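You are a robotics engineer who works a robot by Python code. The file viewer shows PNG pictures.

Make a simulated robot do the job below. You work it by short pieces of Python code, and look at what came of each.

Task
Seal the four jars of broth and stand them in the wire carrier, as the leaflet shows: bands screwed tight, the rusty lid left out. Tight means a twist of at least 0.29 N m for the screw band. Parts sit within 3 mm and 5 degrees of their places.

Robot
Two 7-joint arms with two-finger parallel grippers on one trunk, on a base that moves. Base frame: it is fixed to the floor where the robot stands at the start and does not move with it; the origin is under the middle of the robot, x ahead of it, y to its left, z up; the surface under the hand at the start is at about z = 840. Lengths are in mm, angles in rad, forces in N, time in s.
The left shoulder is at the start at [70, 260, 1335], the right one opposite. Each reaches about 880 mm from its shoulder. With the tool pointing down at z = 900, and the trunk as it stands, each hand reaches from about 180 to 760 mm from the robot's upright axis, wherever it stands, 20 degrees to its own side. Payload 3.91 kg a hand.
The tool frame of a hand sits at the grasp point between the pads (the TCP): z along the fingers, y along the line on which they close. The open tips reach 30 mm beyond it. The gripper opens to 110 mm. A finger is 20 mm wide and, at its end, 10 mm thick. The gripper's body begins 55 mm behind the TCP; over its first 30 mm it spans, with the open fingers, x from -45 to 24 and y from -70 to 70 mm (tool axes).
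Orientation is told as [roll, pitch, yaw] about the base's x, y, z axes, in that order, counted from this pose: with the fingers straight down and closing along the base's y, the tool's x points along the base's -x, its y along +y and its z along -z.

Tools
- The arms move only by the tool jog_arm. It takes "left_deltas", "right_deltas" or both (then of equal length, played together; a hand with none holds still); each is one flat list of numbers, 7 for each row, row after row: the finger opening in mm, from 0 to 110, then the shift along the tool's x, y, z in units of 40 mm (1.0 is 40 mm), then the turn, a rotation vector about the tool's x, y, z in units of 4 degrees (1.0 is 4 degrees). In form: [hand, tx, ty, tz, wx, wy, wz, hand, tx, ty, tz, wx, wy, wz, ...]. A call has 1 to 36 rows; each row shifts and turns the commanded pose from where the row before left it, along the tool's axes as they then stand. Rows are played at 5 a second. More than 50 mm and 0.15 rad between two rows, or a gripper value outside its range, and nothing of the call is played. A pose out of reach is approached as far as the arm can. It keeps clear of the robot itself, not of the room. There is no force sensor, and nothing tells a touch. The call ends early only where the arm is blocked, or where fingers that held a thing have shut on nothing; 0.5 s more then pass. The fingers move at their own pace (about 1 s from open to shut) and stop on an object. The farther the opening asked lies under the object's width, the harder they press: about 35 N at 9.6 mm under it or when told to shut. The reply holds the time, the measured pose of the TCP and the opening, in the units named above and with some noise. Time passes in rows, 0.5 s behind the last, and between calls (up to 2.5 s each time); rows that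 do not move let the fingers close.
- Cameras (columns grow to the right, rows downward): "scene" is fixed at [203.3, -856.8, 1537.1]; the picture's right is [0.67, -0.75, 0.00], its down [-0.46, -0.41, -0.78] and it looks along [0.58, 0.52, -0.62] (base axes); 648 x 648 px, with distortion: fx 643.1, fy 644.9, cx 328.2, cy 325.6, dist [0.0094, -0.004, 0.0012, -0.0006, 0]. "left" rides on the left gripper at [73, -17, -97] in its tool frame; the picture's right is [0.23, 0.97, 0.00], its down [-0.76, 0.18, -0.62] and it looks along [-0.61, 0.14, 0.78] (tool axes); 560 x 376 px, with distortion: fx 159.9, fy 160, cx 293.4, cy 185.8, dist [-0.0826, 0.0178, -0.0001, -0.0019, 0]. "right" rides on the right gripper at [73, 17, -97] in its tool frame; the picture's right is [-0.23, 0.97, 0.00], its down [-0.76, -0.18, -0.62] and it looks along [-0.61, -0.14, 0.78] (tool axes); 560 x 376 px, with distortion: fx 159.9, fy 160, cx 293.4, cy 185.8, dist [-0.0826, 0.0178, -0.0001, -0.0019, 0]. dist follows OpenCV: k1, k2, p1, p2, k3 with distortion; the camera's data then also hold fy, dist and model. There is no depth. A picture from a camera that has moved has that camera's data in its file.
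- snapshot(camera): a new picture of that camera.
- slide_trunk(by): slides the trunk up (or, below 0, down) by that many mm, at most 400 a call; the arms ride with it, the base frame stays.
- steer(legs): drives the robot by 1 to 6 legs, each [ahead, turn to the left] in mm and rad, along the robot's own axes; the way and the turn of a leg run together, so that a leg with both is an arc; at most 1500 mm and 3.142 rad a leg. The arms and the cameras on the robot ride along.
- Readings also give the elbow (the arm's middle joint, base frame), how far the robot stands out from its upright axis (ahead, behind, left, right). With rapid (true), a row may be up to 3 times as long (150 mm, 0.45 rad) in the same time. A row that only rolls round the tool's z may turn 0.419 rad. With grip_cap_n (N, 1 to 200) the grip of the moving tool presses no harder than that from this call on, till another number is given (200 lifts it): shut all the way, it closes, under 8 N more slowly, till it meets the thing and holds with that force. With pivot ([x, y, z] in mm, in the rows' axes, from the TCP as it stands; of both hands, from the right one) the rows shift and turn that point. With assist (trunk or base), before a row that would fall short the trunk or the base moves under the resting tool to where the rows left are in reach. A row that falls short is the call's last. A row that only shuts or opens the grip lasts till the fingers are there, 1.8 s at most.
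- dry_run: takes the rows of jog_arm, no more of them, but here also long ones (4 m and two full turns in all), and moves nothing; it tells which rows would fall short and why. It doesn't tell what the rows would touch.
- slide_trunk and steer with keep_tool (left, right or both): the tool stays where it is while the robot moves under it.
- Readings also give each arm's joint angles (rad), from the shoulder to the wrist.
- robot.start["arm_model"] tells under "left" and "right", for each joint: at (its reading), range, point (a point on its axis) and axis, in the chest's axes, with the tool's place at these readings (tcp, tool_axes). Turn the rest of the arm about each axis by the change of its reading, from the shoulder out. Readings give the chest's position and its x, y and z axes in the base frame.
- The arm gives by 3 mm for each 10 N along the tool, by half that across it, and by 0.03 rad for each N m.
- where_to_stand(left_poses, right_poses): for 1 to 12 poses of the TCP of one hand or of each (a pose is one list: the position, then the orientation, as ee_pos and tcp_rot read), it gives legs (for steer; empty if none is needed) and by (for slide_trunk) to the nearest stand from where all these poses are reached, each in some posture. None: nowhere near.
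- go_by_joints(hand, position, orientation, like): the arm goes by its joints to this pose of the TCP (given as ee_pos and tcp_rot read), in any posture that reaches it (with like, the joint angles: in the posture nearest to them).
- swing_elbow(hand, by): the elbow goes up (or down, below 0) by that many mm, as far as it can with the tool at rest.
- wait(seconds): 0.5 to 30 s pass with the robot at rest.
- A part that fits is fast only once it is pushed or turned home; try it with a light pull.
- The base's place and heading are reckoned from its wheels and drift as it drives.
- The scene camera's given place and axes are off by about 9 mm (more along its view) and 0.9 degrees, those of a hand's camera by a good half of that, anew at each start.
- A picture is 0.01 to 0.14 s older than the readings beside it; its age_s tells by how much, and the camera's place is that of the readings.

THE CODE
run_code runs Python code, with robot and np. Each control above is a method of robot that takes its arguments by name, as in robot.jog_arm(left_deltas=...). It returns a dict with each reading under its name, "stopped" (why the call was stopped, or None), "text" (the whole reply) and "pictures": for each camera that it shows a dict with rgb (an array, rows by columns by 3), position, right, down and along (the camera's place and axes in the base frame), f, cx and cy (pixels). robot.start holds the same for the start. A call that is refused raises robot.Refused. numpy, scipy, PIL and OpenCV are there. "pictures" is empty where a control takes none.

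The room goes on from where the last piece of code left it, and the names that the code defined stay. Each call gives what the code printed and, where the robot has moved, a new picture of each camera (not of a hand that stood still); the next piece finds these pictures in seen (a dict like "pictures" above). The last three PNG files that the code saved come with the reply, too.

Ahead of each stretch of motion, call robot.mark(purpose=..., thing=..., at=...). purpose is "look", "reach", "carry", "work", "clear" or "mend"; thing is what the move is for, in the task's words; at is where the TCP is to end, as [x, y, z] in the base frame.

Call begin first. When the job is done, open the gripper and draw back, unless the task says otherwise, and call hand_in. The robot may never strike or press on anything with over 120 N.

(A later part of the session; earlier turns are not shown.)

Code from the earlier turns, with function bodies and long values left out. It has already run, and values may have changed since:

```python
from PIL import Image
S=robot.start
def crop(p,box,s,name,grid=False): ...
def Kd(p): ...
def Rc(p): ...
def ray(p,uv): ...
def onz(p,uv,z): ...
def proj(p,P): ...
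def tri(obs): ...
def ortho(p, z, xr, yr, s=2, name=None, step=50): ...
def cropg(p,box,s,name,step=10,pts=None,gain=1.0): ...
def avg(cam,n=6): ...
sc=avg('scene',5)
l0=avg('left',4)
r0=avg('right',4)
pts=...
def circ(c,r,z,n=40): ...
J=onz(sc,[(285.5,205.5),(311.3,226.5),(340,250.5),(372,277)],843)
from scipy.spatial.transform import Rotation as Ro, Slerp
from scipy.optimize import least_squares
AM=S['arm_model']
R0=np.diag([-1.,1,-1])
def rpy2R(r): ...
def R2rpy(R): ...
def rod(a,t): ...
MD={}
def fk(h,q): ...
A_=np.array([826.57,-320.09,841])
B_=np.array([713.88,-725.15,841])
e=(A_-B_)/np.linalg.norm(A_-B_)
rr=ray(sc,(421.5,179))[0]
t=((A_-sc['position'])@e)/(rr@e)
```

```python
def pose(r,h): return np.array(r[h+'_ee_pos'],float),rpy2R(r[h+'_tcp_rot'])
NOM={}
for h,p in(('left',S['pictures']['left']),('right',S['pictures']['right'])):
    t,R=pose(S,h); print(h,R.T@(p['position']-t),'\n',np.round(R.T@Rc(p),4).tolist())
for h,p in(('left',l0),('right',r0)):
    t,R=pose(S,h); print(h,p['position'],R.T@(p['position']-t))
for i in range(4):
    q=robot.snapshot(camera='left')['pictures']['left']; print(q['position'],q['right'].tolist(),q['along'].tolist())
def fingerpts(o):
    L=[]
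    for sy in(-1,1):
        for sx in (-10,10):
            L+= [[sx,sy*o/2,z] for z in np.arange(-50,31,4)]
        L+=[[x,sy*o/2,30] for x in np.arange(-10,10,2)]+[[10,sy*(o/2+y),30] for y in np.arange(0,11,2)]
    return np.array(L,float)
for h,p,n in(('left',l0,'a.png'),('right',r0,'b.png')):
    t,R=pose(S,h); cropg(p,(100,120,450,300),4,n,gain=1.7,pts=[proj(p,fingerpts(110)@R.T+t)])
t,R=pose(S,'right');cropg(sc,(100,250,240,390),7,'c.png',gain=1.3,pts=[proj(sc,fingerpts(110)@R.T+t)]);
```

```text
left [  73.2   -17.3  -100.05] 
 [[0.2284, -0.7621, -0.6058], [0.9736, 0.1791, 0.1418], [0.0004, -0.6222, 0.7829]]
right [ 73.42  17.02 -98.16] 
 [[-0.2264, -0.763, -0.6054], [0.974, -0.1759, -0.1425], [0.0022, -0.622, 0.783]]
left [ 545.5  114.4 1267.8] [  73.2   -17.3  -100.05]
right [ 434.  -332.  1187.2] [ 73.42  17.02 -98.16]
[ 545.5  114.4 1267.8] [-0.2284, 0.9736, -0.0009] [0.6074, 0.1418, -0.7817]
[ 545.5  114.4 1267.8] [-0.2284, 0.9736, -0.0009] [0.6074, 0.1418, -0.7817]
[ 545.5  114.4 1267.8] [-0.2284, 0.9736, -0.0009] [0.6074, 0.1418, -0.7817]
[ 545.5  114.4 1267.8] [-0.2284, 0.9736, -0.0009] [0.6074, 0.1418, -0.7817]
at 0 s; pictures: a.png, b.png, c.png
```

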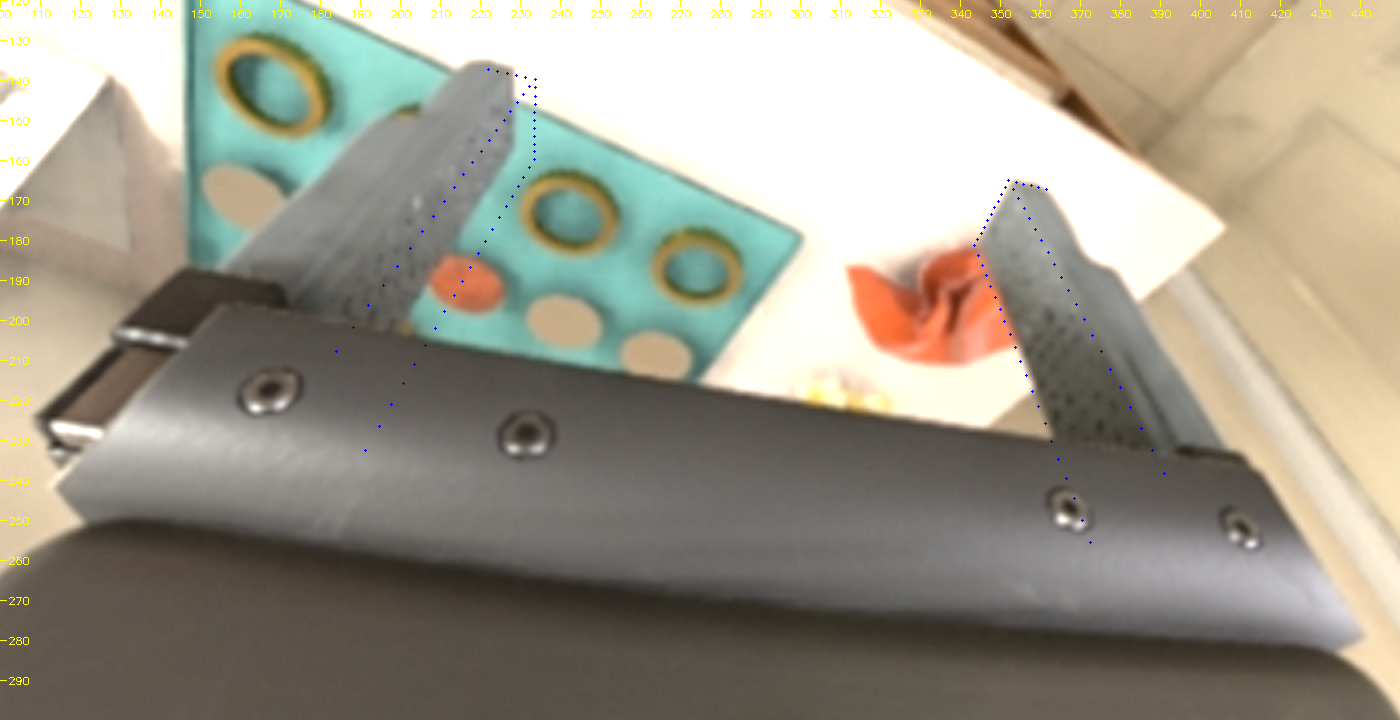

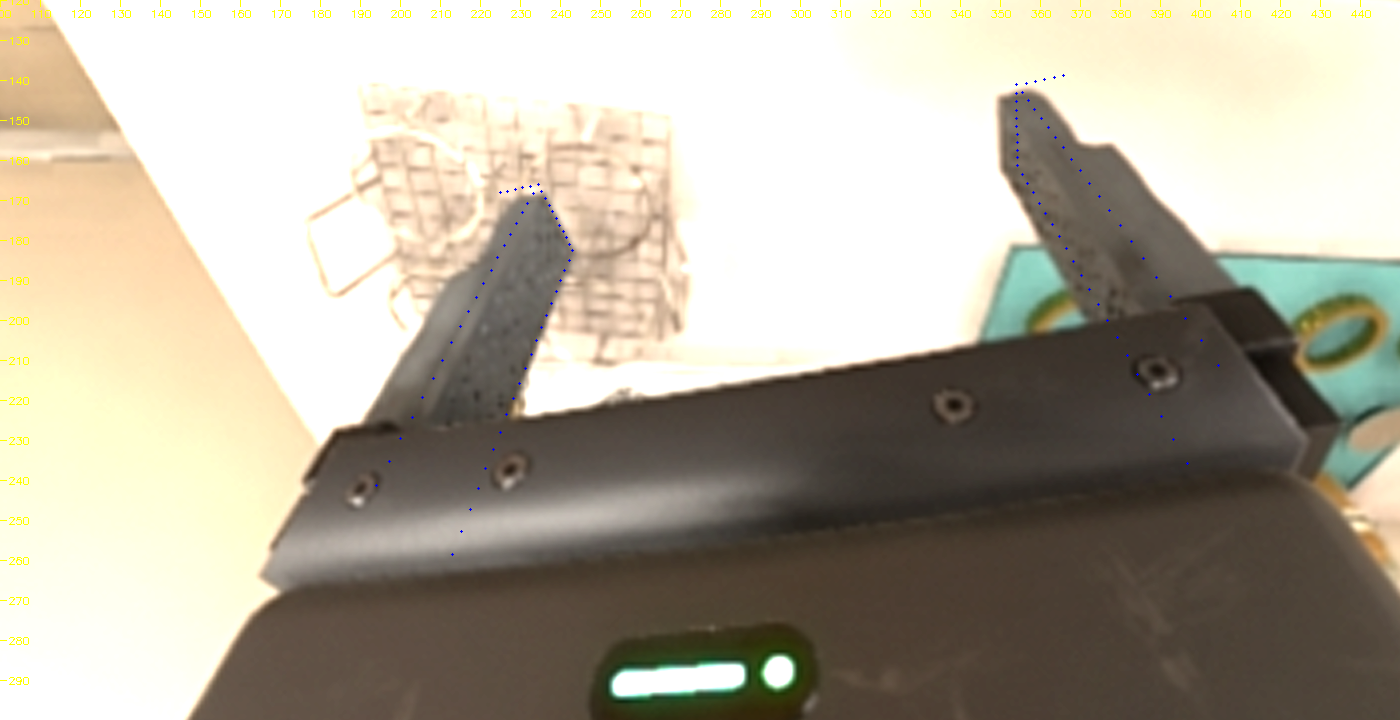

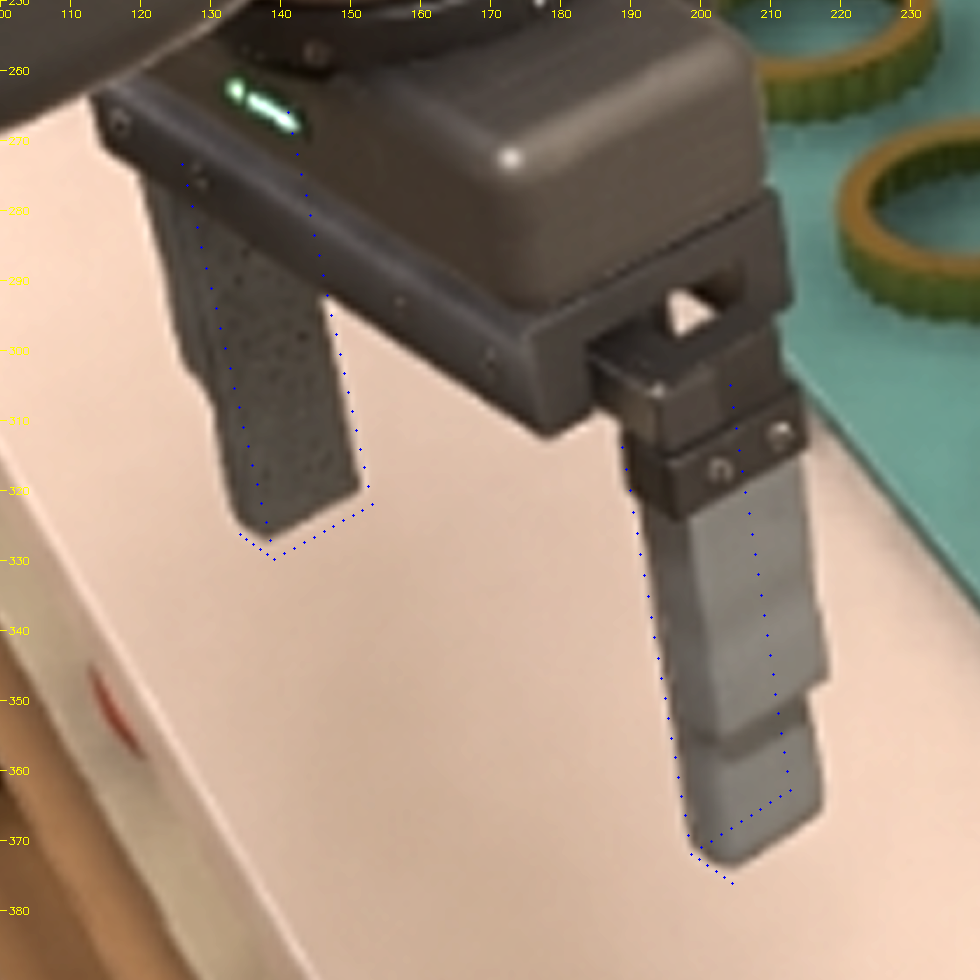

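```python
TA=np.radians(-15.7)
def Rz(a): return rod(np.array([0,0,1.]),a)
def Ry(a): return rod(np.array([0,1.,0]),a)
def uv2xy(u,v,z=0): return Rz(TA)@np.array([u,v,z],float)
def xy2uv(p): return Rz(-TA)@np.array([p[0],p[1],p[2] if len(p)>2 else 0],float)
def Rdown(yaw,tilt=0): return Rz(yaw)@Ry(-tilt)@R0     # fingers lean toward yaw direction, camera behind
def Rhold(az,dip):
    z=np.array([np.cos(az)*np.cos(dip),np.sin(az)*np.cos(dip),-np.sin(dip)]); x=np.array([np.cos(az)*np.sin(dip),np.sin(az)*np.sin(dip),np.cos(dip)])
    return np.c_[x,np.cross(z,x),z]
def ik(h,p,R,q0,it=150,center=0.15):
    rg=MD[h]['rg']; q=np.clip(np.array(q0,float),rg[:,0],rg[:,1]); mid=rg.mean(1); hw=(rg[:,1]-rg[:,0])/2
    for k in range(it):
        t,T,P,A=fk(h,q)
        e=np.r_[(p-t)/300,Ro.from_matrix(R@T.T).as_rotvec()]
        Jm=np.r_[np.cross(A,t-P).T/300,A.T]
        Ji=Jm.T@np.linalg.inv(Jm@Jm.T+1e-3*np.eye(6))
        g=-((q-mid)/hw)**5*center*(k<it-25)
        dq=Ji@e+(np.eye(7)-np.linalg.pinv(Jm)@Jm)@g
        n=np.abs(dq).max(); 
        if n>0.3: dq*=0.3/n
        q=np.clip(q+dq,rg[:,0],rg[:,1])
        if n<1e-4 and np.linalg.norm(e)<1e-3: break
    return q,np.linalg.norm(e)*300,np.min(np.minimum(q-rg[:,0],rg[:,1]-q)),P
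rng=np.random.default_rng(0)
def ikall(h,p,R,st,n=6):
    c,Rb=st; pl=Rb.T@(p-c); Rl=Rb.T@R; out=[]
    rg=MD[h]['rg']
    for k in range(n):
        q0=MD[h]['at'] if k==0 else rng.uniform(rg[:,0],rg[:,1])
        q,e,m,P=ik(h,pl,Rl,q0,80)
        if e<1.5: out.append((m,q,Rb@P[3]+c,Rb@P[4]+c))
    return sorted(out,key=lambda a:-a[0])
d=np.radians
CA=d(-21); CC=np.array([630,-545.,0])
slot={k:CC+Rz(CA)@np.array([a,b,0]) for k,(a,b) in dict(FL=(-50,50),FR=(-50,-50),BL=(50,50),BR=(50,-50)).items()}
Z=np.array([0,0,1.])
def holdpose(c,az,dip=d(10),z=906,ahead=16):
    R=Rhold(az,dip); return np.array([c[0],c[1],z])-R[:,2]*ahead,R
KP=[('left','jar4',uv2xy(1050,388,925),Rdown(TA+d(25),d(30))),
('left','jar4up',uv2xy(1040,380,1000),Rdown(TA+d(25),d(30))),
('left','jar1',uv2xy(1050,48,925),Rdown(TA,d(30))),
('left','lid5',uv2xy(925,372,893),Rdown(TA+d(25))),
('left','putBR',slot['BR']+Z*925,Rdown(CA-d(45),d(30))),
('left','putFL',slot['FL']+Z*925,Rdown(CA-d(45),d(30))),
('left','scrBR',slot['BR']+Z*965,Rdown(CA-d(45))),
('left','holdBL',*holdpose(slot['BL'],CA-d(90))),
('left','holdFL',*holdpose(slot['FL'],CA-d(90))),
('left','holdFL45',*holdpose(slot['FL'],CA-d(35))),
('right','holdBR',*holdpose(slot['BR'],CA+d(90))),
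('right','holdFR',*holdpose(slot['FR'],CA+d(90))),
('right','holdFR45',*holdpose(slot['FR'],CA+d(35))),
('right','holdFL',*holdpose(slot['FL'],CA+d(0))),
('right','scrBL',slot['BL']+Z*965,Rdown(CA)),
('right','scrBLup',slot['BL']+Z*1020,Rdown(CA))]
def evalst(u,v,phi,z):
    st=(uv2xy(u,v,z),Rz(TA+d(phi)))
    for h,n,p,R in KP:
        o=ikall(h,p,R,st)
        print(h,n,len(o),*( (round(o[0][0],2),o[0][1],xy2uv(o[0][2]).round(),xy2uv(o[0][3]).round()) if o else ()))
evalst(245,-200,-20,1235)
print('white thing',[xy2uv(onz(r0,(88,145),z)) for z in (0,400,840)],[xy2uv(onz(r0,(0,55),z)) for z in (0,400,840)],[xy2uv(onz(r0,(0,168),z)) for z in (0,400,840)])
cropg(r0,(0,0,560,200),2.5,'a.png',step=20,gain=1.3);
```

```text
left jar4 2 0.27 [ 1.42  0.95 -1.9   0.31 -0.81  0.25  1.95] [ 724.  213. 1189.] [ 932.  313. 1151.]
left jar4up 2 0.39 [ 1.53  1.11 -1.47  0.56 -1.07 -0.17  1.75] [ 694.  260. 1230.] [ 916.  336. 1232.]
left jar1 2 0.46 [ 1.4   0.9  -1.55  1.23 -1.   -0.38  2.15] [ 735.  193. 1193.] [ 932.   72. 1160.]
left lid5 5 0.4 [ 0.85  0.91  0.63  0.43 -1.07 -1.59  0.8 ] [ 675.  250. 1109.] [ 853.  400. 1081.]
left putBR 3 0.35 [ 1.43  0.17 -1.61  1.56 -1.12 -0.52  2.3 ] [ 763.  -75. 1180.] [ 753. -308. 1161.]
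left putFL 1 0.2 [ 1.56  0.31 -1.85  2.15 -1.17 -0.66  2.8 ] [ 776.  -25. 1223.] [ 666. -223. 1165.]
left scrBR 2 0.19 [ 1.72 -0.16 -1.98  1.01 -1.28  0.36  2.23] [ 713. -189. 1279.] [ 772. -409. 1228.]
left holdBL 0
left holdFL 2 0.62 [ 0.94  0.82 -1.7   1.89  0.12  0.19 -2.21] [ 698.  185. 1067.] [722. -24. 964.]
left holdFL45 0
right holdBR 4 0.7 [ 1.19  0.3  -1.75  0.89 -0.22  1.13 -2.23] [ 515. -663. 1094.] [ 723. -630.  990.]
right holdFR 1 0.62 [ 1.07  0.56 -1.56  1.42 -0.42  0.82 -2.38] [ 439. -735. 1074.] [ 638. -643.  991.]
right holdFR45 1 0.45 [ 0.28  0.55 -0.88  2.02 -0.1  -0.35 -2.55] [ 267. -674.  919.] [ 465. -550.  933.]
right holdFL 3 0.21 [-0.12 -0.19 -0.9   1.89  0.71 -0.36  2.71] [ 233. -369.  869.] [ 432. -263.  930.]
right scrBL 1 0.01 [ 1.69 -0.4  -1.96  0.76 -1.34  0.39  2.49] [ 597. -422. 1264.] [ 786. -289. 1227.]
right scrBLup 3 0.01 [ 1.85 -0.39 -2.06  0.86 -1.27  0.58  2.59] [ 590. -422. 1315.] [ 774. -283. 1275.]
white thing [array([ 1086.89, -1926.69,     0.  ]), array([  891.73, -1345.65,   400.  ]), array([ 677.05, -706.51,  840.  ])] [array([  553.78, -1910.95,     0.  ]), array([  538.24, -1335.22,   400.  ]), array([ 521.14, -701.91,  840.  ])] [array([ 1365.44, -2851.97,     0.  ]), array([ 1076.43, -1959.18,   400.  ]), array([ 758.51, -977.11,  840.  ])]
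at 0 s; pictures: a.png
```

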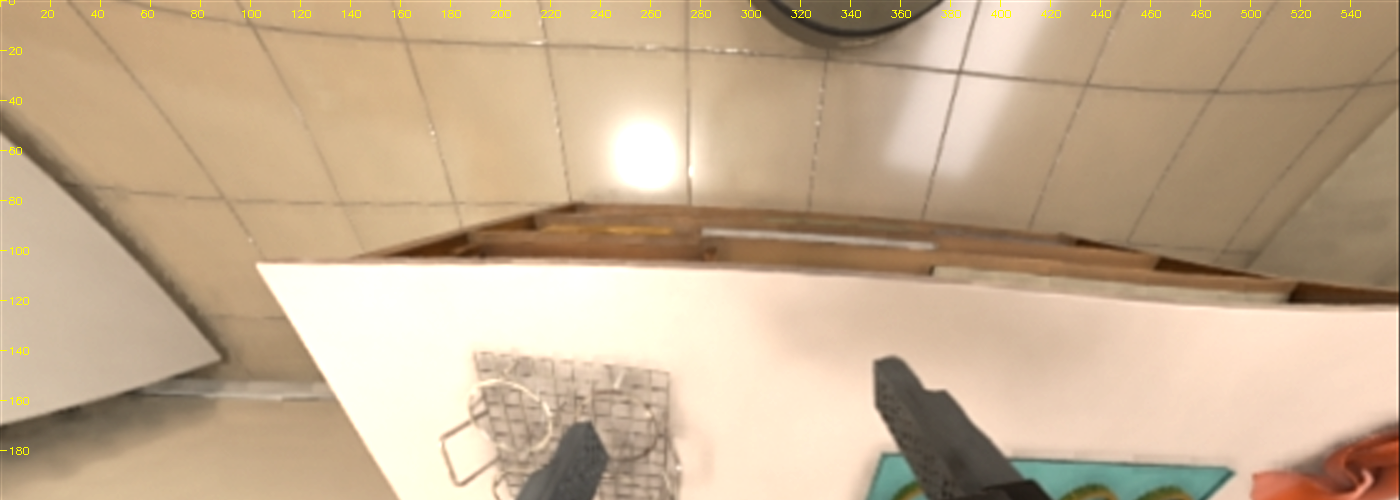

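```python
SEEDS=[np.array(s) for s in ([1.5,0.6,-1.7,1.2,-1.1,0,2.2],[1.0,0.7,-1.6,1.6,0,0.5,-2.2],[0.5,0.7,-0.9,1.9,0,0,-2.5],[0.6,0.3,-0.3,1.2,-0.4,-1.5,0.5],[1.5,0.6,-2.2,1.5,-1.1,0.6,-2.2])]
def ikall(h,p,R,st):
    c,Rb=st; pl=Rb.T@(p-c); Rl=Rb.T@R; out=[]
    for q0 in SEEDS:
        q,e,m,P=ik(h,pl,Rl,q0,70)
        if e<1.5: out.append((m,q,Rb@P[3]+c,Rb@P[4]+c))
    return sorted(out,key=lambda a:-a[0])
KP+= [('left','band4',uv2xy(813,362,880),Rdown(TA+d(25))),('right','band1',uv2xy(813,34,880),Rdown(TA+d(25))),('right','scrFL',slot['FL']+Z*1020,Rdown(CA))]
for a in [(245,-240,-22,1235),(245,-220,-12,1235),(245,-260,0,1235)]:
    print(a); evalst(*a)
```

```text
(245, -240, -22, 1235)
left jar4 2 0.37 [ 0.92  0.88  0.54  0.41 -0.16 -1.06 -0.02] [ 704.  181. 1117.] [ 894.  314. 1089.]
left jar4up 2 0.68 [ 0.86  0.89  0.59  0.71 -0.43 -1.32  0.24] [ 695.  188. 1108.] [ 880.  326. 1144.]
left jar1 2 0.46 [ 0.67  0.32  0.56  1.34 -0.59 -1.55  0.32] [680.   9. 973.] [ 890.   72. 1054.]
left lid5 1 0.34 [ 0.73  0.9   0.77  0.56 -0.52 -1.66  0.23] [ 674.  202. 1088.] [ 849.  357. 1076.]
left putBR 2 0.32 [ 1.43  0.32 -1.61  1.73 -1.14 -0.55  2.36] [ 779.  -79. 1180.] [ 755. -311. 1161.]
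left putFL 2 0.17 [ 1.6   0.43 -1.93  2.29 -1.13 -0.71  2.83] [ 787.  -37. 1233.] [ 668. -226. 1164.]
left scrBR 1 0.21 [ 1.75  0.03 -1.95  1.29 -1.25  0.27  2.35] [ 748. -183. 1291.] [ 778. -407. 1230.]
left holdBL 3 0.85 [ 0.95  0.88 -1.55  1.63  0.01  0.48 -2.15] [ 709.  145. 1080.] [803. -40. 973.]
left holdFL 3 0.56 [ 0.56  0.93 -1.16  1.95 -0.19  0.25 -2.34] [ 647.  188. 1032.] [721. -25. 968.]
left holdFL45 0
right holdBR 4 0.61 [ 1.2   0.2  -1.82  0.89 -0.08  1.07 -2.11] [ 517. -682. 1092.] [ 719. -635.  983.]
right holdFR 3 0.77 [ 1.15  0.46 -1.75  1.43 -0.18  0.77 -2.23] [ 455. -758. 1085.] [ 634. -646.  984.]
right holdFR45 3 0.52 [ 0.72  0.56 -1.6   1.99  0.42 -0.43 -2.44] [ 352. -751.  980.] [ 470. -555.  930.]
right holdFL 2 0.13 [-0.12 -0.27 -0.98  1.79  0.75 -0.3   2.69] [ 236. -379.  878.] [ 432. -264.  934.]
right scrBL 0
right scrBLup 0
left band4 1 0.22 [ 1.16  1.51 -1.52  1.08 -1.25  0.14  1.98] [ 594.  305. 1215.] [ 813.  351. 1147.]
right band1 0
right scrFL 1 0.03 [ 1.85 -0.32 -1.79  1.37 -1.33  0.32  2.97] [ 581. -499. 1327.] [ 685. -293. 1283.]
(245, -220, -12, 1235)
left jar4 0
left jar4up 2 0.56 [ 1.08  0.71  0.26  0.6  -0.36 -1.26  0.29] [ 677.  211. 1127.] [ 879.  328. 1150.]
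left jar1 2 0.58 [ 0.8   0.25  0.2   1.13 -0.57 -1.42  0.48] [ 666.   60. 1004.] [ 891.   84. 1065.]
left lid5 1 0.4 [ 0.98  0.73  0.44  0.46 -0.47 -1.6   0.29] [ 659.  226. 1105.] [ 848.  361. 1080.]
left putBR 2 0.34 [ 1.38  0.05 -1.54  1.44 -1.12 -0.51  2.14] [ 730.  -70. 1165.] [ 753. -303. 1158.]
left putFL 2 0.32 [ 1.51  0.24 -1.78  2.07 -1.15 -0.62  2.62] [ 746.    2. 1207.] [ 667. -214. 1164.]
left scrBR 1 0.05 [ 1.72 -0.36 -2.05  0.8  -1.27  0.47  2.1 ] [ 671. -205. 1272.] [ 765. -414. 1224.]
left holdBL 3 0.87 [ 1.05  0.59 -1.62  1.44 -0.06  0.53 -2.13] [ 687.  140. 1070.] [800. -42. 974.]
left holdFL 3 0.71 [ 0.92  0.7  -1.56  1.8  -0.08  0.27 -2.24] [ 653.  185. 1047.] [718. -25. 968.]
left holdFL45 3 0.0 [ 0.42  0.42 -1.5   2.1   0.98 -0.62 -3.  ] [538. 113. 909.] [ 505. -119.  909.]
right holdBR 3 0.82 [ 1.17  0.53 -1.74  1.16 -0.1   0.96 -2.16] [ 531. -714. 1096.] [ 724. -643.  984.]
right holdFR 3 0.74 [ 1.07  0.74 -1.68  1.6  -0.17  0.71 -2.27] [ 467. -771. 1089.] [ 637. -650.  984.]
right holdFR45 3 0.4 [ 0.59  0.76 -1.53  2.11  0.55 -0.42 -2.51] [ 371. -757.  991.] [ 468. -553.  929.]
right holdFL 1 0.22 [-0.13 -0.18 -0.9   1.94  0.84 -0.32  2.68] [ 249. -394.  868.] [ 432. -263.  933.]
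right scrBL 1 0.12 [ 1.69 -0.18 -1.87  1.04 -1.35  0.27  2.69] [ 637. -470. 1271.] [ 791. -298. 1230.]
right scrBLup 1 0.12 [ 1.82 -0.18 -1.91  1.09 -1.34  0.4   2.72] [ 629. -468. 1317.] [ 782. -294. 1281.]
left band4 1 0.18 [ 1.43  1.23 -1.73  1.05 -1.29  0.1   2.06] [ 588.  328. 1208.] [ 813.  354. 1147.]
right band1 0
right scrFL 3 0.02 [ 2.09 -0.13 -2.15  1.71 -0.86  0.43 -2.98] [ 598. -484. 1405.] [ 677. -302. 1281.]
(245, -260, 0, 1235)
left jar4 0
left jar4up 0
left jar1 2 0.56 [ 1.03  0.16 -0.08  0.72 -0.49 -1.18  0.45] [ 652.   59. 1070.] [ 885.   80. 1083.]
left lid5 0
left putBR 1 0.29 [ 1.37 -0.11 -1.53  1.3  -1.08 -0.44  1.94] [ 680.  -72. 1161.] [ 747. -297. 1156.]
left putFL 2 0.36 [ 1.46  0.16 -1.7   1.95 -1.1  -0.56  2.36] [ 690.   29. 1189.] [ 666. -202. 1161.]
left scrBR 0
left holdBL 3 0.76 [ 1.09  0.36 -1.6   1.22 -0.23  0.7  -2.21] [ 639.  105. 1067.] [792. -50. 982.]
left holdFL 3 0.78 [ 1.02  0.53 -1.64  1.64 -0.15  0.43 -2.23] [ 606.  164. 1055.] [708. -30. 974.]
left holdFL45 3 0.25 [ 0.61  0.41 -1.66  2.03  0.81 -0.62 -2.75] [518. 122. 938.] [ 512. -111.  912.]
right holdBR 3 0.83 [ 1.06  0.8  -1.64  1.45 -0.07  0.75 -2.17] [ 562. -771. 1094.] [ 732. -657.  981.]
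right holdFR 3 0.7 [ 0.9   0.96 -1.55  1.81 -0.11  0.54 -2.28] [ 504. -813. 1086.] [ 645. -659.  979.]
right holdFR45 3 0.24 [ 0.34  0.8  -1.41  2.24  0.78 -0.46 -2.76] [ 414. -771.  969.] [ 466. -548.  922.]
right holdFL 1 0.2 [-0.18 -0.2  -0.86  1.98  0.98 -0.21  2.62] [ 270. -421.  871.] [ 431. -266.  941.]
right scrBL 4 0.05 [ 1.7   0.05 -1.84  1.33 -1.34  0.19  2.95] [ 692. -511. 1277.] [ 794. -305. 1231.]
right scrBLup 4 0.03 [ 1.83  0.05 -1.87  1.37 -1.34  0.31  2.98] [ 684. -510. 1324.] [ 785. -303. 1284.]
left band4 2 0.23 [ 1.48  0.73 -2.06  0.47 -1.24  0.45  1.84] [ 612.  232. 1194.] [ 819.  329. 1140.]
right band1 0
right scrFL 3 0.17 [ 2.04  0.05 -2.06  1.86 -1.    0.32 -2.83] [ 660. -511. 1393.] [ 685. -305. 1283.]
at 0 s; pictures: none, as the robot has not moved
```

```python
print('shelf foot',[xy2uv(onz(r0,q,0)) for q in [(229,81),(330,85),(425,94)]],[xy2uv(onz(r0,q,150)) for q in [(229,81),(330,85),(425,94)]])
sc0=sc
# two arcs from heading +15.7 (table frame) to (250,-220), heading -17
def arc(s,l,t):
    x,y,h=s
    return (x+l/t*(np.sin(h+t)-np.sin(h)),y-l/t*(np.cos(h+t)-np.cos(h)),h+t)
s0=(*xy2uv([3.1,-2.3])[:2],-TA)
def f(x):
    s=arc(arc(s0,40,x[0]),x[1],x[2]); return [s[0]-250,s[1]+220,(s[2]-d(-17))*300]
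x=least_squares(f,[-1.4,320,0.8]).x; print(x)
legs=[[40,float(x[0])],[float(x[1]),float(x[2])]]
s1=arc(s0,40,x[0])
for k in np.linspace(.01,1,5):
    s=arc(s1,x[1]*k,x[2]*k); print(np.array(s),(Rz(s[2])@[619,132,0])[:2]+s[:2],(Rz(s[2])@[507,-349,0])[:2]+s[:2])
at=uv2xy(250,-220,0)+Rz(TA+d(-17))@[619,132,1068]
robot.mark(purpose='reach',thing='jars of broth',at=at.tolist())
r=robot.steer(legs=legs); print(r['text'])
r1=r
V=[]  # stored views
for c in('left','right','scene'): 
    p=avg(c,3); p['cam']=c; p['tag']='drive'; V.append(p)
r=robot.slide_trunk(by=-100); print(r['text'])
for c in('left','right','scene'): 
    p=avg(c,3); p['cam']=c; p['tag']='trunk'; V.append(p)
```

```text
shelf foot [array([ 610.85, -611.82,    0.  ]), array([607.58,  39.3 ,   0.  ]), array([605.82, 708.22,   0.  ])] [array([ 597.81, -560.06,  150.  ]), array([594.96,   8.79, 150.  ]), array([593.41, 593.2 , 150.  ])]
[ -1.49 304.97   0.92]
[ 37.1  -20.76  -1.21] [ 380.28 -552.56] [-109.14 -618.65]
[ 71.67 -87.68  -0.98] [ 526.08 -528.25] [  64.21 -703.14]
[ 120.46 -145.06   -0.75] [ 662.61 -471.63] [ 252.17 -746.31]
[ 180.94 -189.94   -0.52] [ 782.84 -385.65] [ 445.03 -745.91]
[ 250.  -220.    -0.3] [ 880.55 -274.75] [ 632.81 -701.98]
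time_s: 7.0
left_ee_pos: [778.3, -485.9, 1169.2]
left_tcp_rot: [0.001, -0.002, -0.558]
left_opening: 110.1
left_joint angles: [1.883, 0.145, -1.88, 1.148, -1.463, 0.387, 2.548]
left_elbow: [698.6, -258.3, 1443.0]
right_ee_pos: [426.5, -835.0, 1090.1]
right_tcp_rot: [0.0, -0.002, -0.561]
right_opening: 109.7
right_joint angles: [1.752, 0.831, -1.787, 1.822, -1.461, 0.098, 2.553]
right_elbow: [198.0, -893.7, 1376.9]
trunk travel left (down, up): [-845.0, 95.0]
robot x, y, heading: [184.7, -270.1, -0.558]
stands out: [671.0, 284.0, 364.0, 594.0]
chest position: [183.7, -269.6, 1335.1]
chest axes: [[0.8473, -0.5311, 0.0004], [0.5311, 0.8473, 0.0004], [-0.0005, -0.0001, 1.0]]
time_s: 8.8
left_ee_pos: [777.1, -486.4, 1070.0]
left_tcp_rot: [0.0, -0.002, -0.56]
left_opening: 110.1
left_joint angles: [1.883, 0.145, -1.878, 1.148, -1.463, 0.386, 2.548]
left_elbow: [704.9, -257.2, 1343.9]
right_ee_pos: [426.8, -834.7, 988.6]
right_tcp_rot: [0.0, -0.002, -0.561]
right_opening: 109.7
right_joint angles: [1.747, 0.831, -1.782, 1.82, -1.464, 0.096, 2.555]
right_elbow: [200.3, -891.9, 1278.4]
trunk travel left (down, up): [-745.0, 195.0]
robot x, y, heading: [184.6, -270.1, -0.558]
stands out: [671.0, 284.0, 365.0, 594.0]
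chest position: [182.7, -269.1, 1236.7]
chest axes: [[0.8473, -0.5311, 0.0004], [0.5311, 0.8473, 0.0], [-0.0003, 0.0002, 1.0]]
at 9 s; pictures: scene, right, left
```

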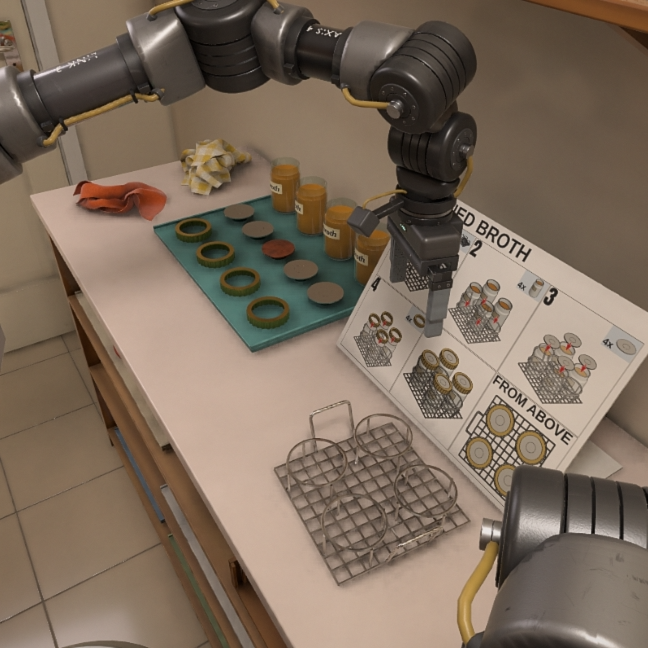

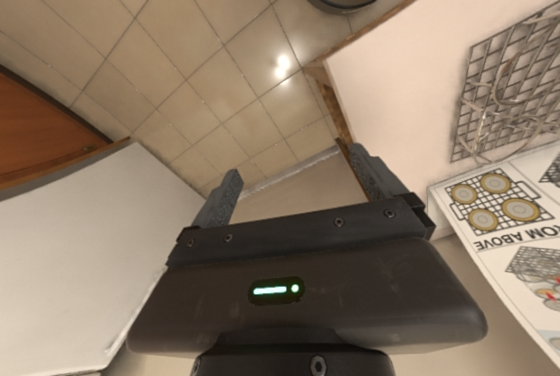

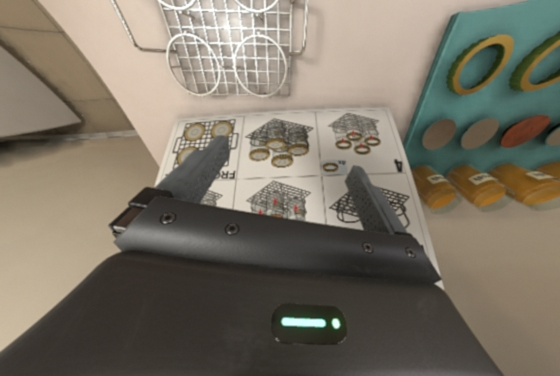

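```python
l1,r1p,s1,l2,r2p,s2=V
cropg(l2,(100,0,330,130),6,'a.png',gain=1.2);
cropg(l1,(130,0,330,130),6,'b.png',gain=1.2);
cropg(s2,(335,170,485,345),6,'c.png',gain=1.6);
```

```text
at 9 s; pictures: a.png, b.png, c.png
```

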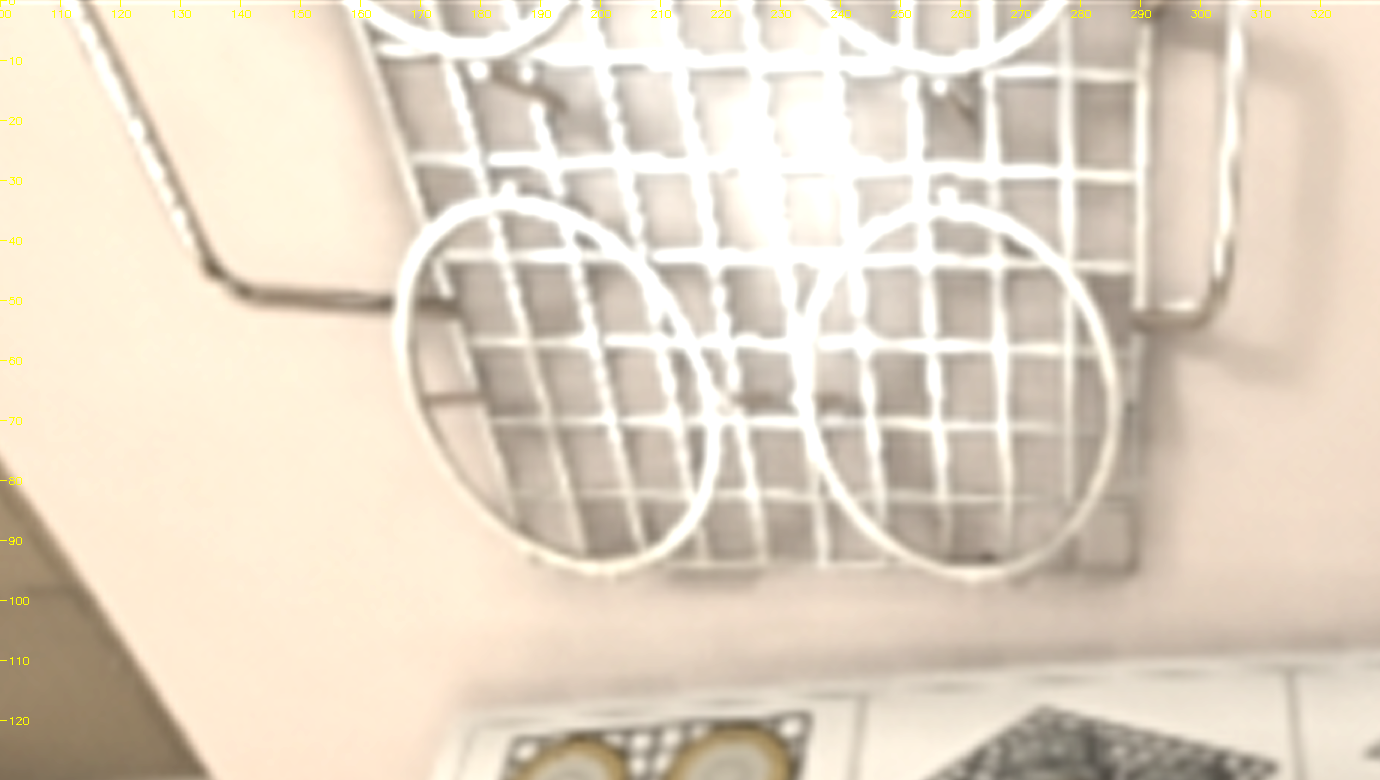

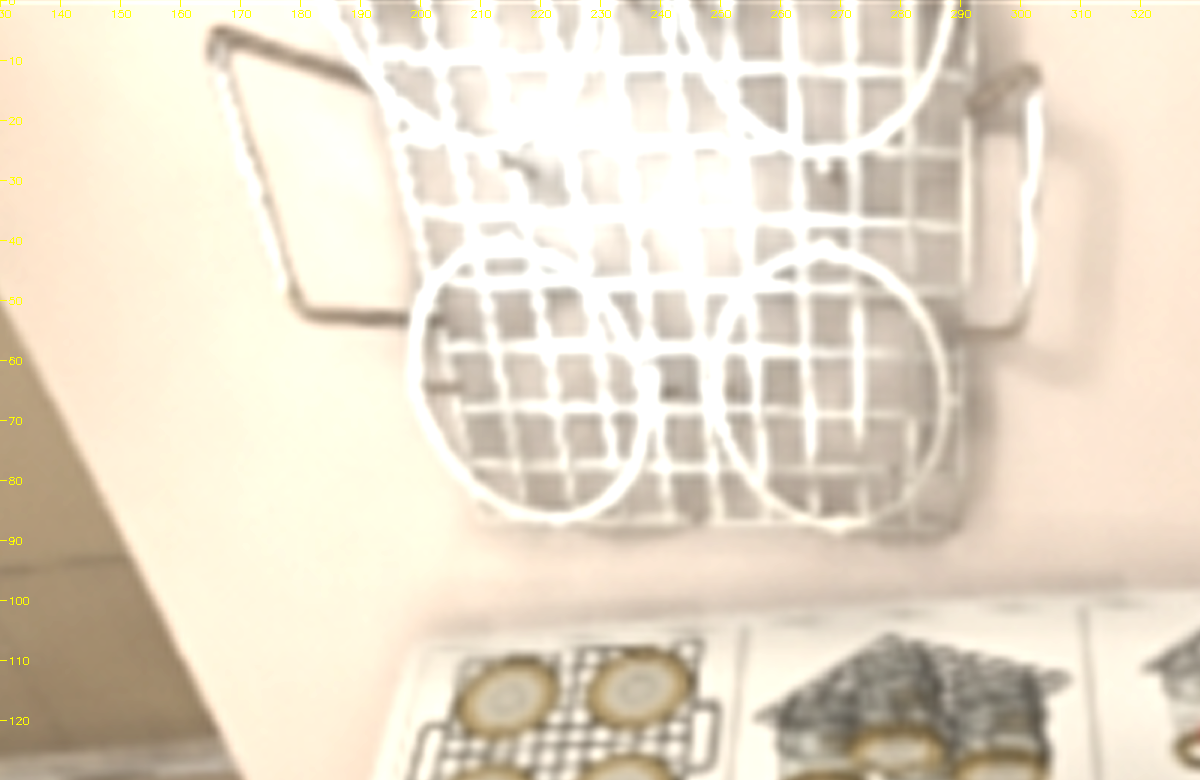

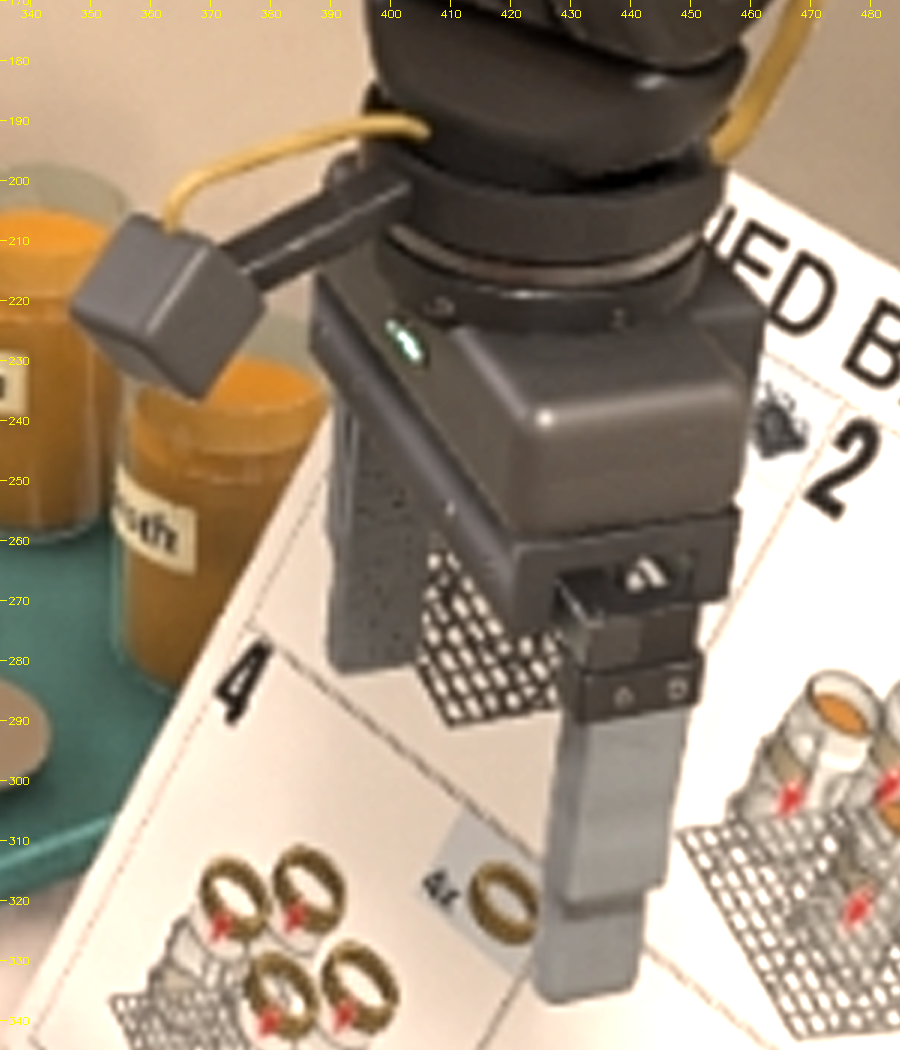

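```python
def tile(L,name,cols=2):
    H=max(a.shape[0] for a in L);W=max(a.shape[1] for a in L)
    rows=(len(L)+cols-1)//cols; im=np.zeros((H*rows,W*cols,3),np.uint8)
    for i,a in enumerate(L): im[(i//cols)*H:(i//cols)*H+a.shape[0],(i%cols)*W:(i%cols)*W+a.shape[1]]=a
    Image.fromarray(im).save(name)
tile([cropg(l0,(195,125,245,175),10,None),cropg(l0,(330,155,380,205),10,None),cropg(r2p,(210,160,260,210),10,None,gain=1.5),cropg(r0,(335,133,385,183),10,None)],'a.png')
cropg(r2p,(420,0,560,260),5,'b.png',gain=1.1);
cropg(l2,(370,0,560,220),5,'c.png',gain=1.5);
```

```text
at 9 s; pictures: a.png, b.png, c.png
```

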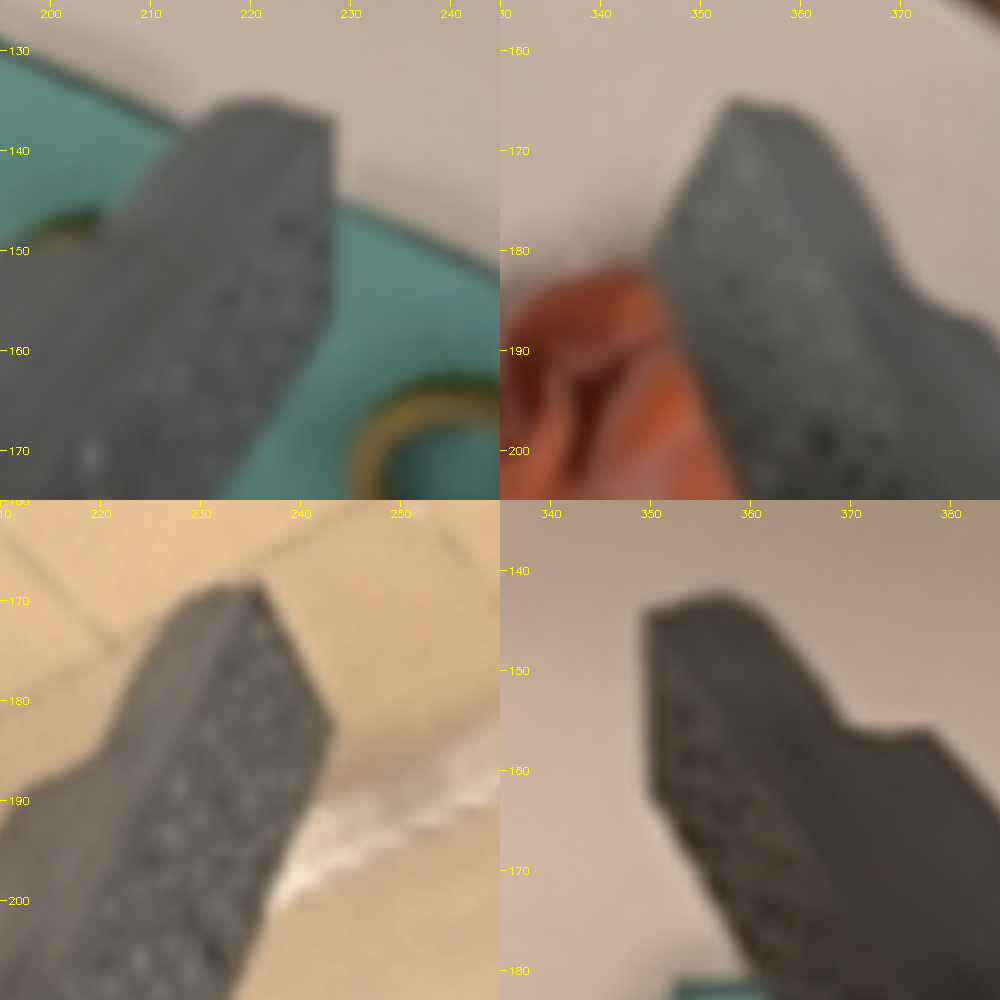

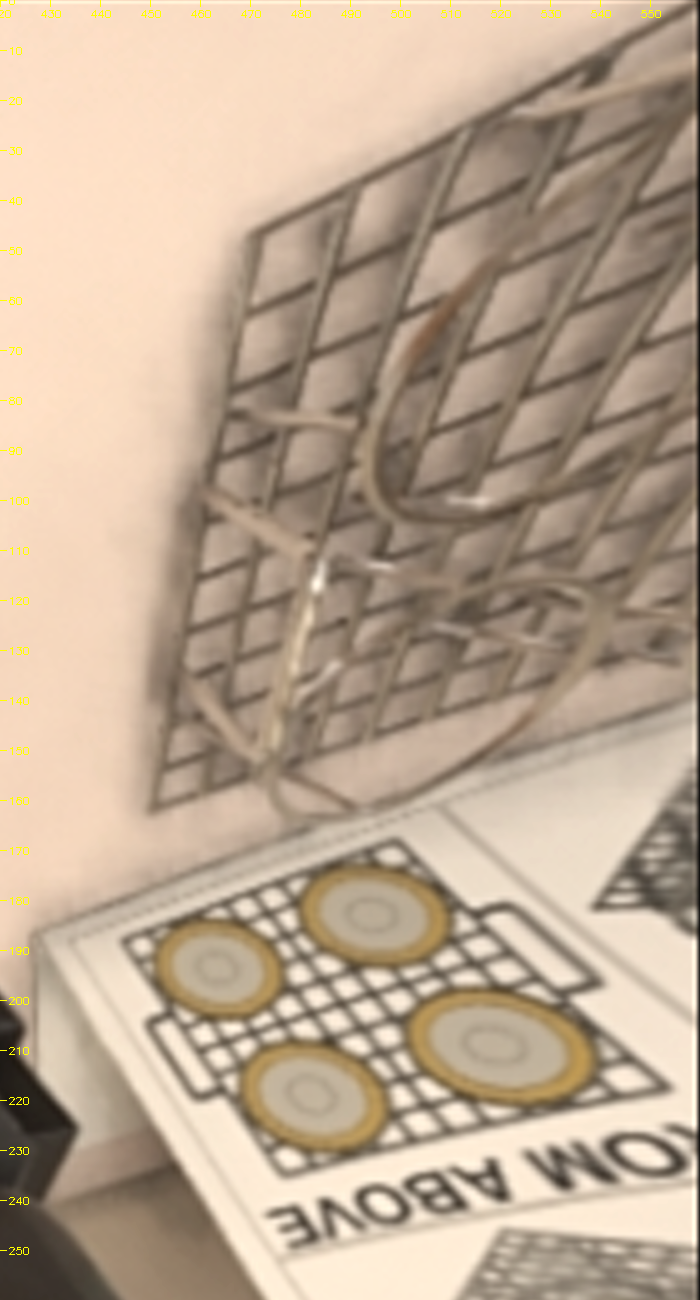

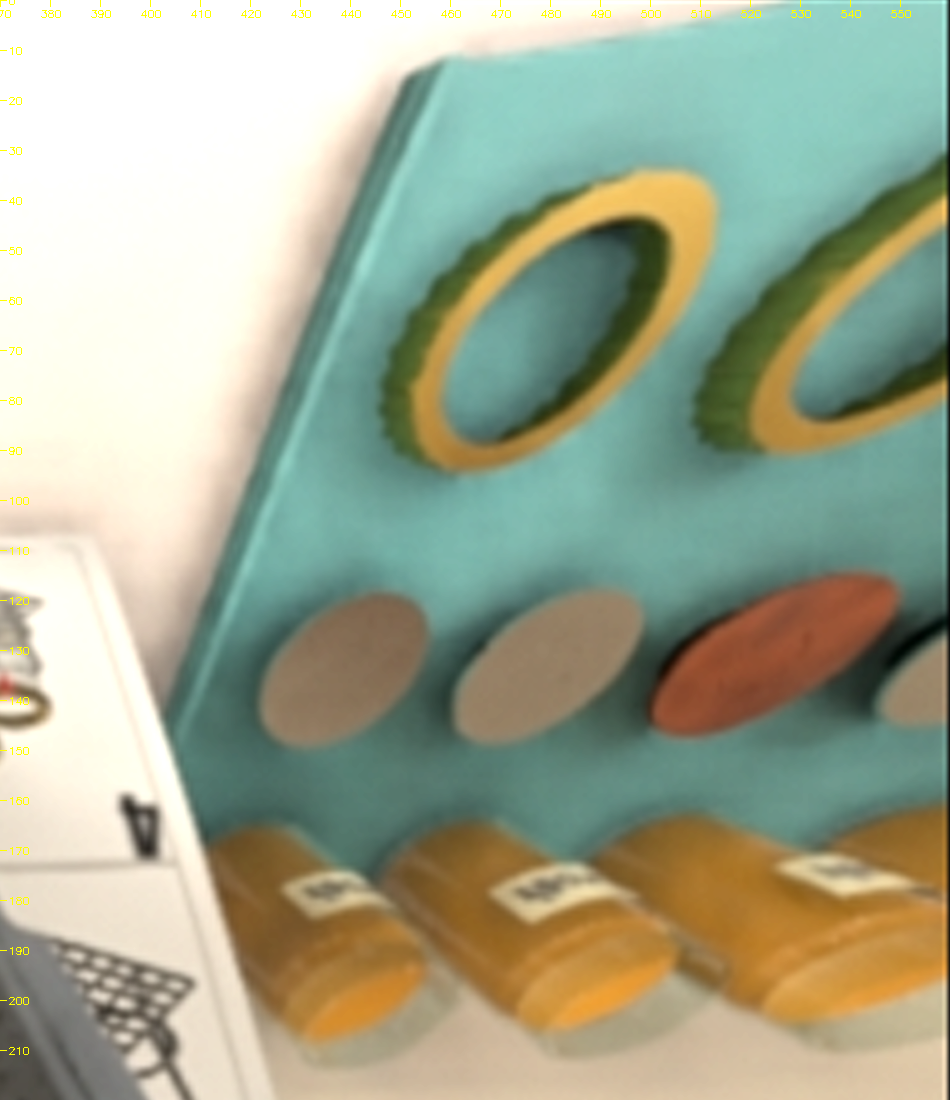

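```python
def fkw(r,h):
    t,T,P,A=fk(h,np.array(r[h+'_joint angles'])); Rb=np.array(r['chest axes']).T
    return Rb@t+r['chest position'],Rb@T
for rr_,ps in((S,(l0,r0)),(r1,(l1,r1p)),(r,(l2,r2p))):
    for h,p in zip(('left','right'),ps):
        t,R=pose(rr_,h); t2,R2=fkw(rr_,h)
        print(h,R.T@(p['position']-t),R2.T@(p['position']-t2),np.round(Ro.from_matrix(R.T@Rc(p)).as_rotvec(),4).tolist())
print(seen['left']['position'],l2['position'],r['pictures'].keys(), [r['pictures'][k]['position'] for k in r['pictures']])
tile([cropg(l2,(160,105,260,205),6,None),cropg(l1,(180,95,280,195),6,None),cropg(sc0,(455,390,560,515),5,None),cropg(r1p,(390,130,510,230),5,None)],'a.png')
cropg(r1p,(400,0,560,160),6,'b.png',gain=1.1);
tile([cropg(l0,(150,200,250,245),7,None,gain=1.5),cropg(l0,(340,230,440,275),7,None,gain=1.5),cropg(r0,(160,215,260,260),7,None,gain=2),cropg(r0,(315,195,415,240),7,None,gain=2),cropg(l0,(260,300,360,345),7,None,gain=.8),cropg(r0,(230,270,330,315),7,None,gain=.8)],'c.png')
```

```text
left [  73.2   -17.3  -100.05] [ 74.12 -17.67 -98.35] [-0.5662, -0.4493, 1.2863]
right [ 73.42  17.02 -98.16] [ 73.48  18.   -98.04] [-0.4754, -0.6025, 1.7223]
left [ 74.64 -18.44 -99.47] [ 74.43 -18.9  -99.11] [-0.5648, -0.4492, 1.2857]
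right [ 72.74  16.65 -97.25] [ 72.77  16.34 -97.72] [-0.4781, -0.5987, 1.7227]
left [ 74.28 -18.25 -98.85] [ 73.76 -19.04 -97.42] [-0.5666, -0.4505, 1.286]
right [ 74.48  16.97 -98.75] [ 73.48  17.05 -96.73] [-0.478, -0.6003, 1.7216]
[ 704.3 -462.3 1168.7] [ 704.3 -462.3 1168.7] dict_keys([]) []
at 9 s; pictures: a.png, b.png, c.png
```

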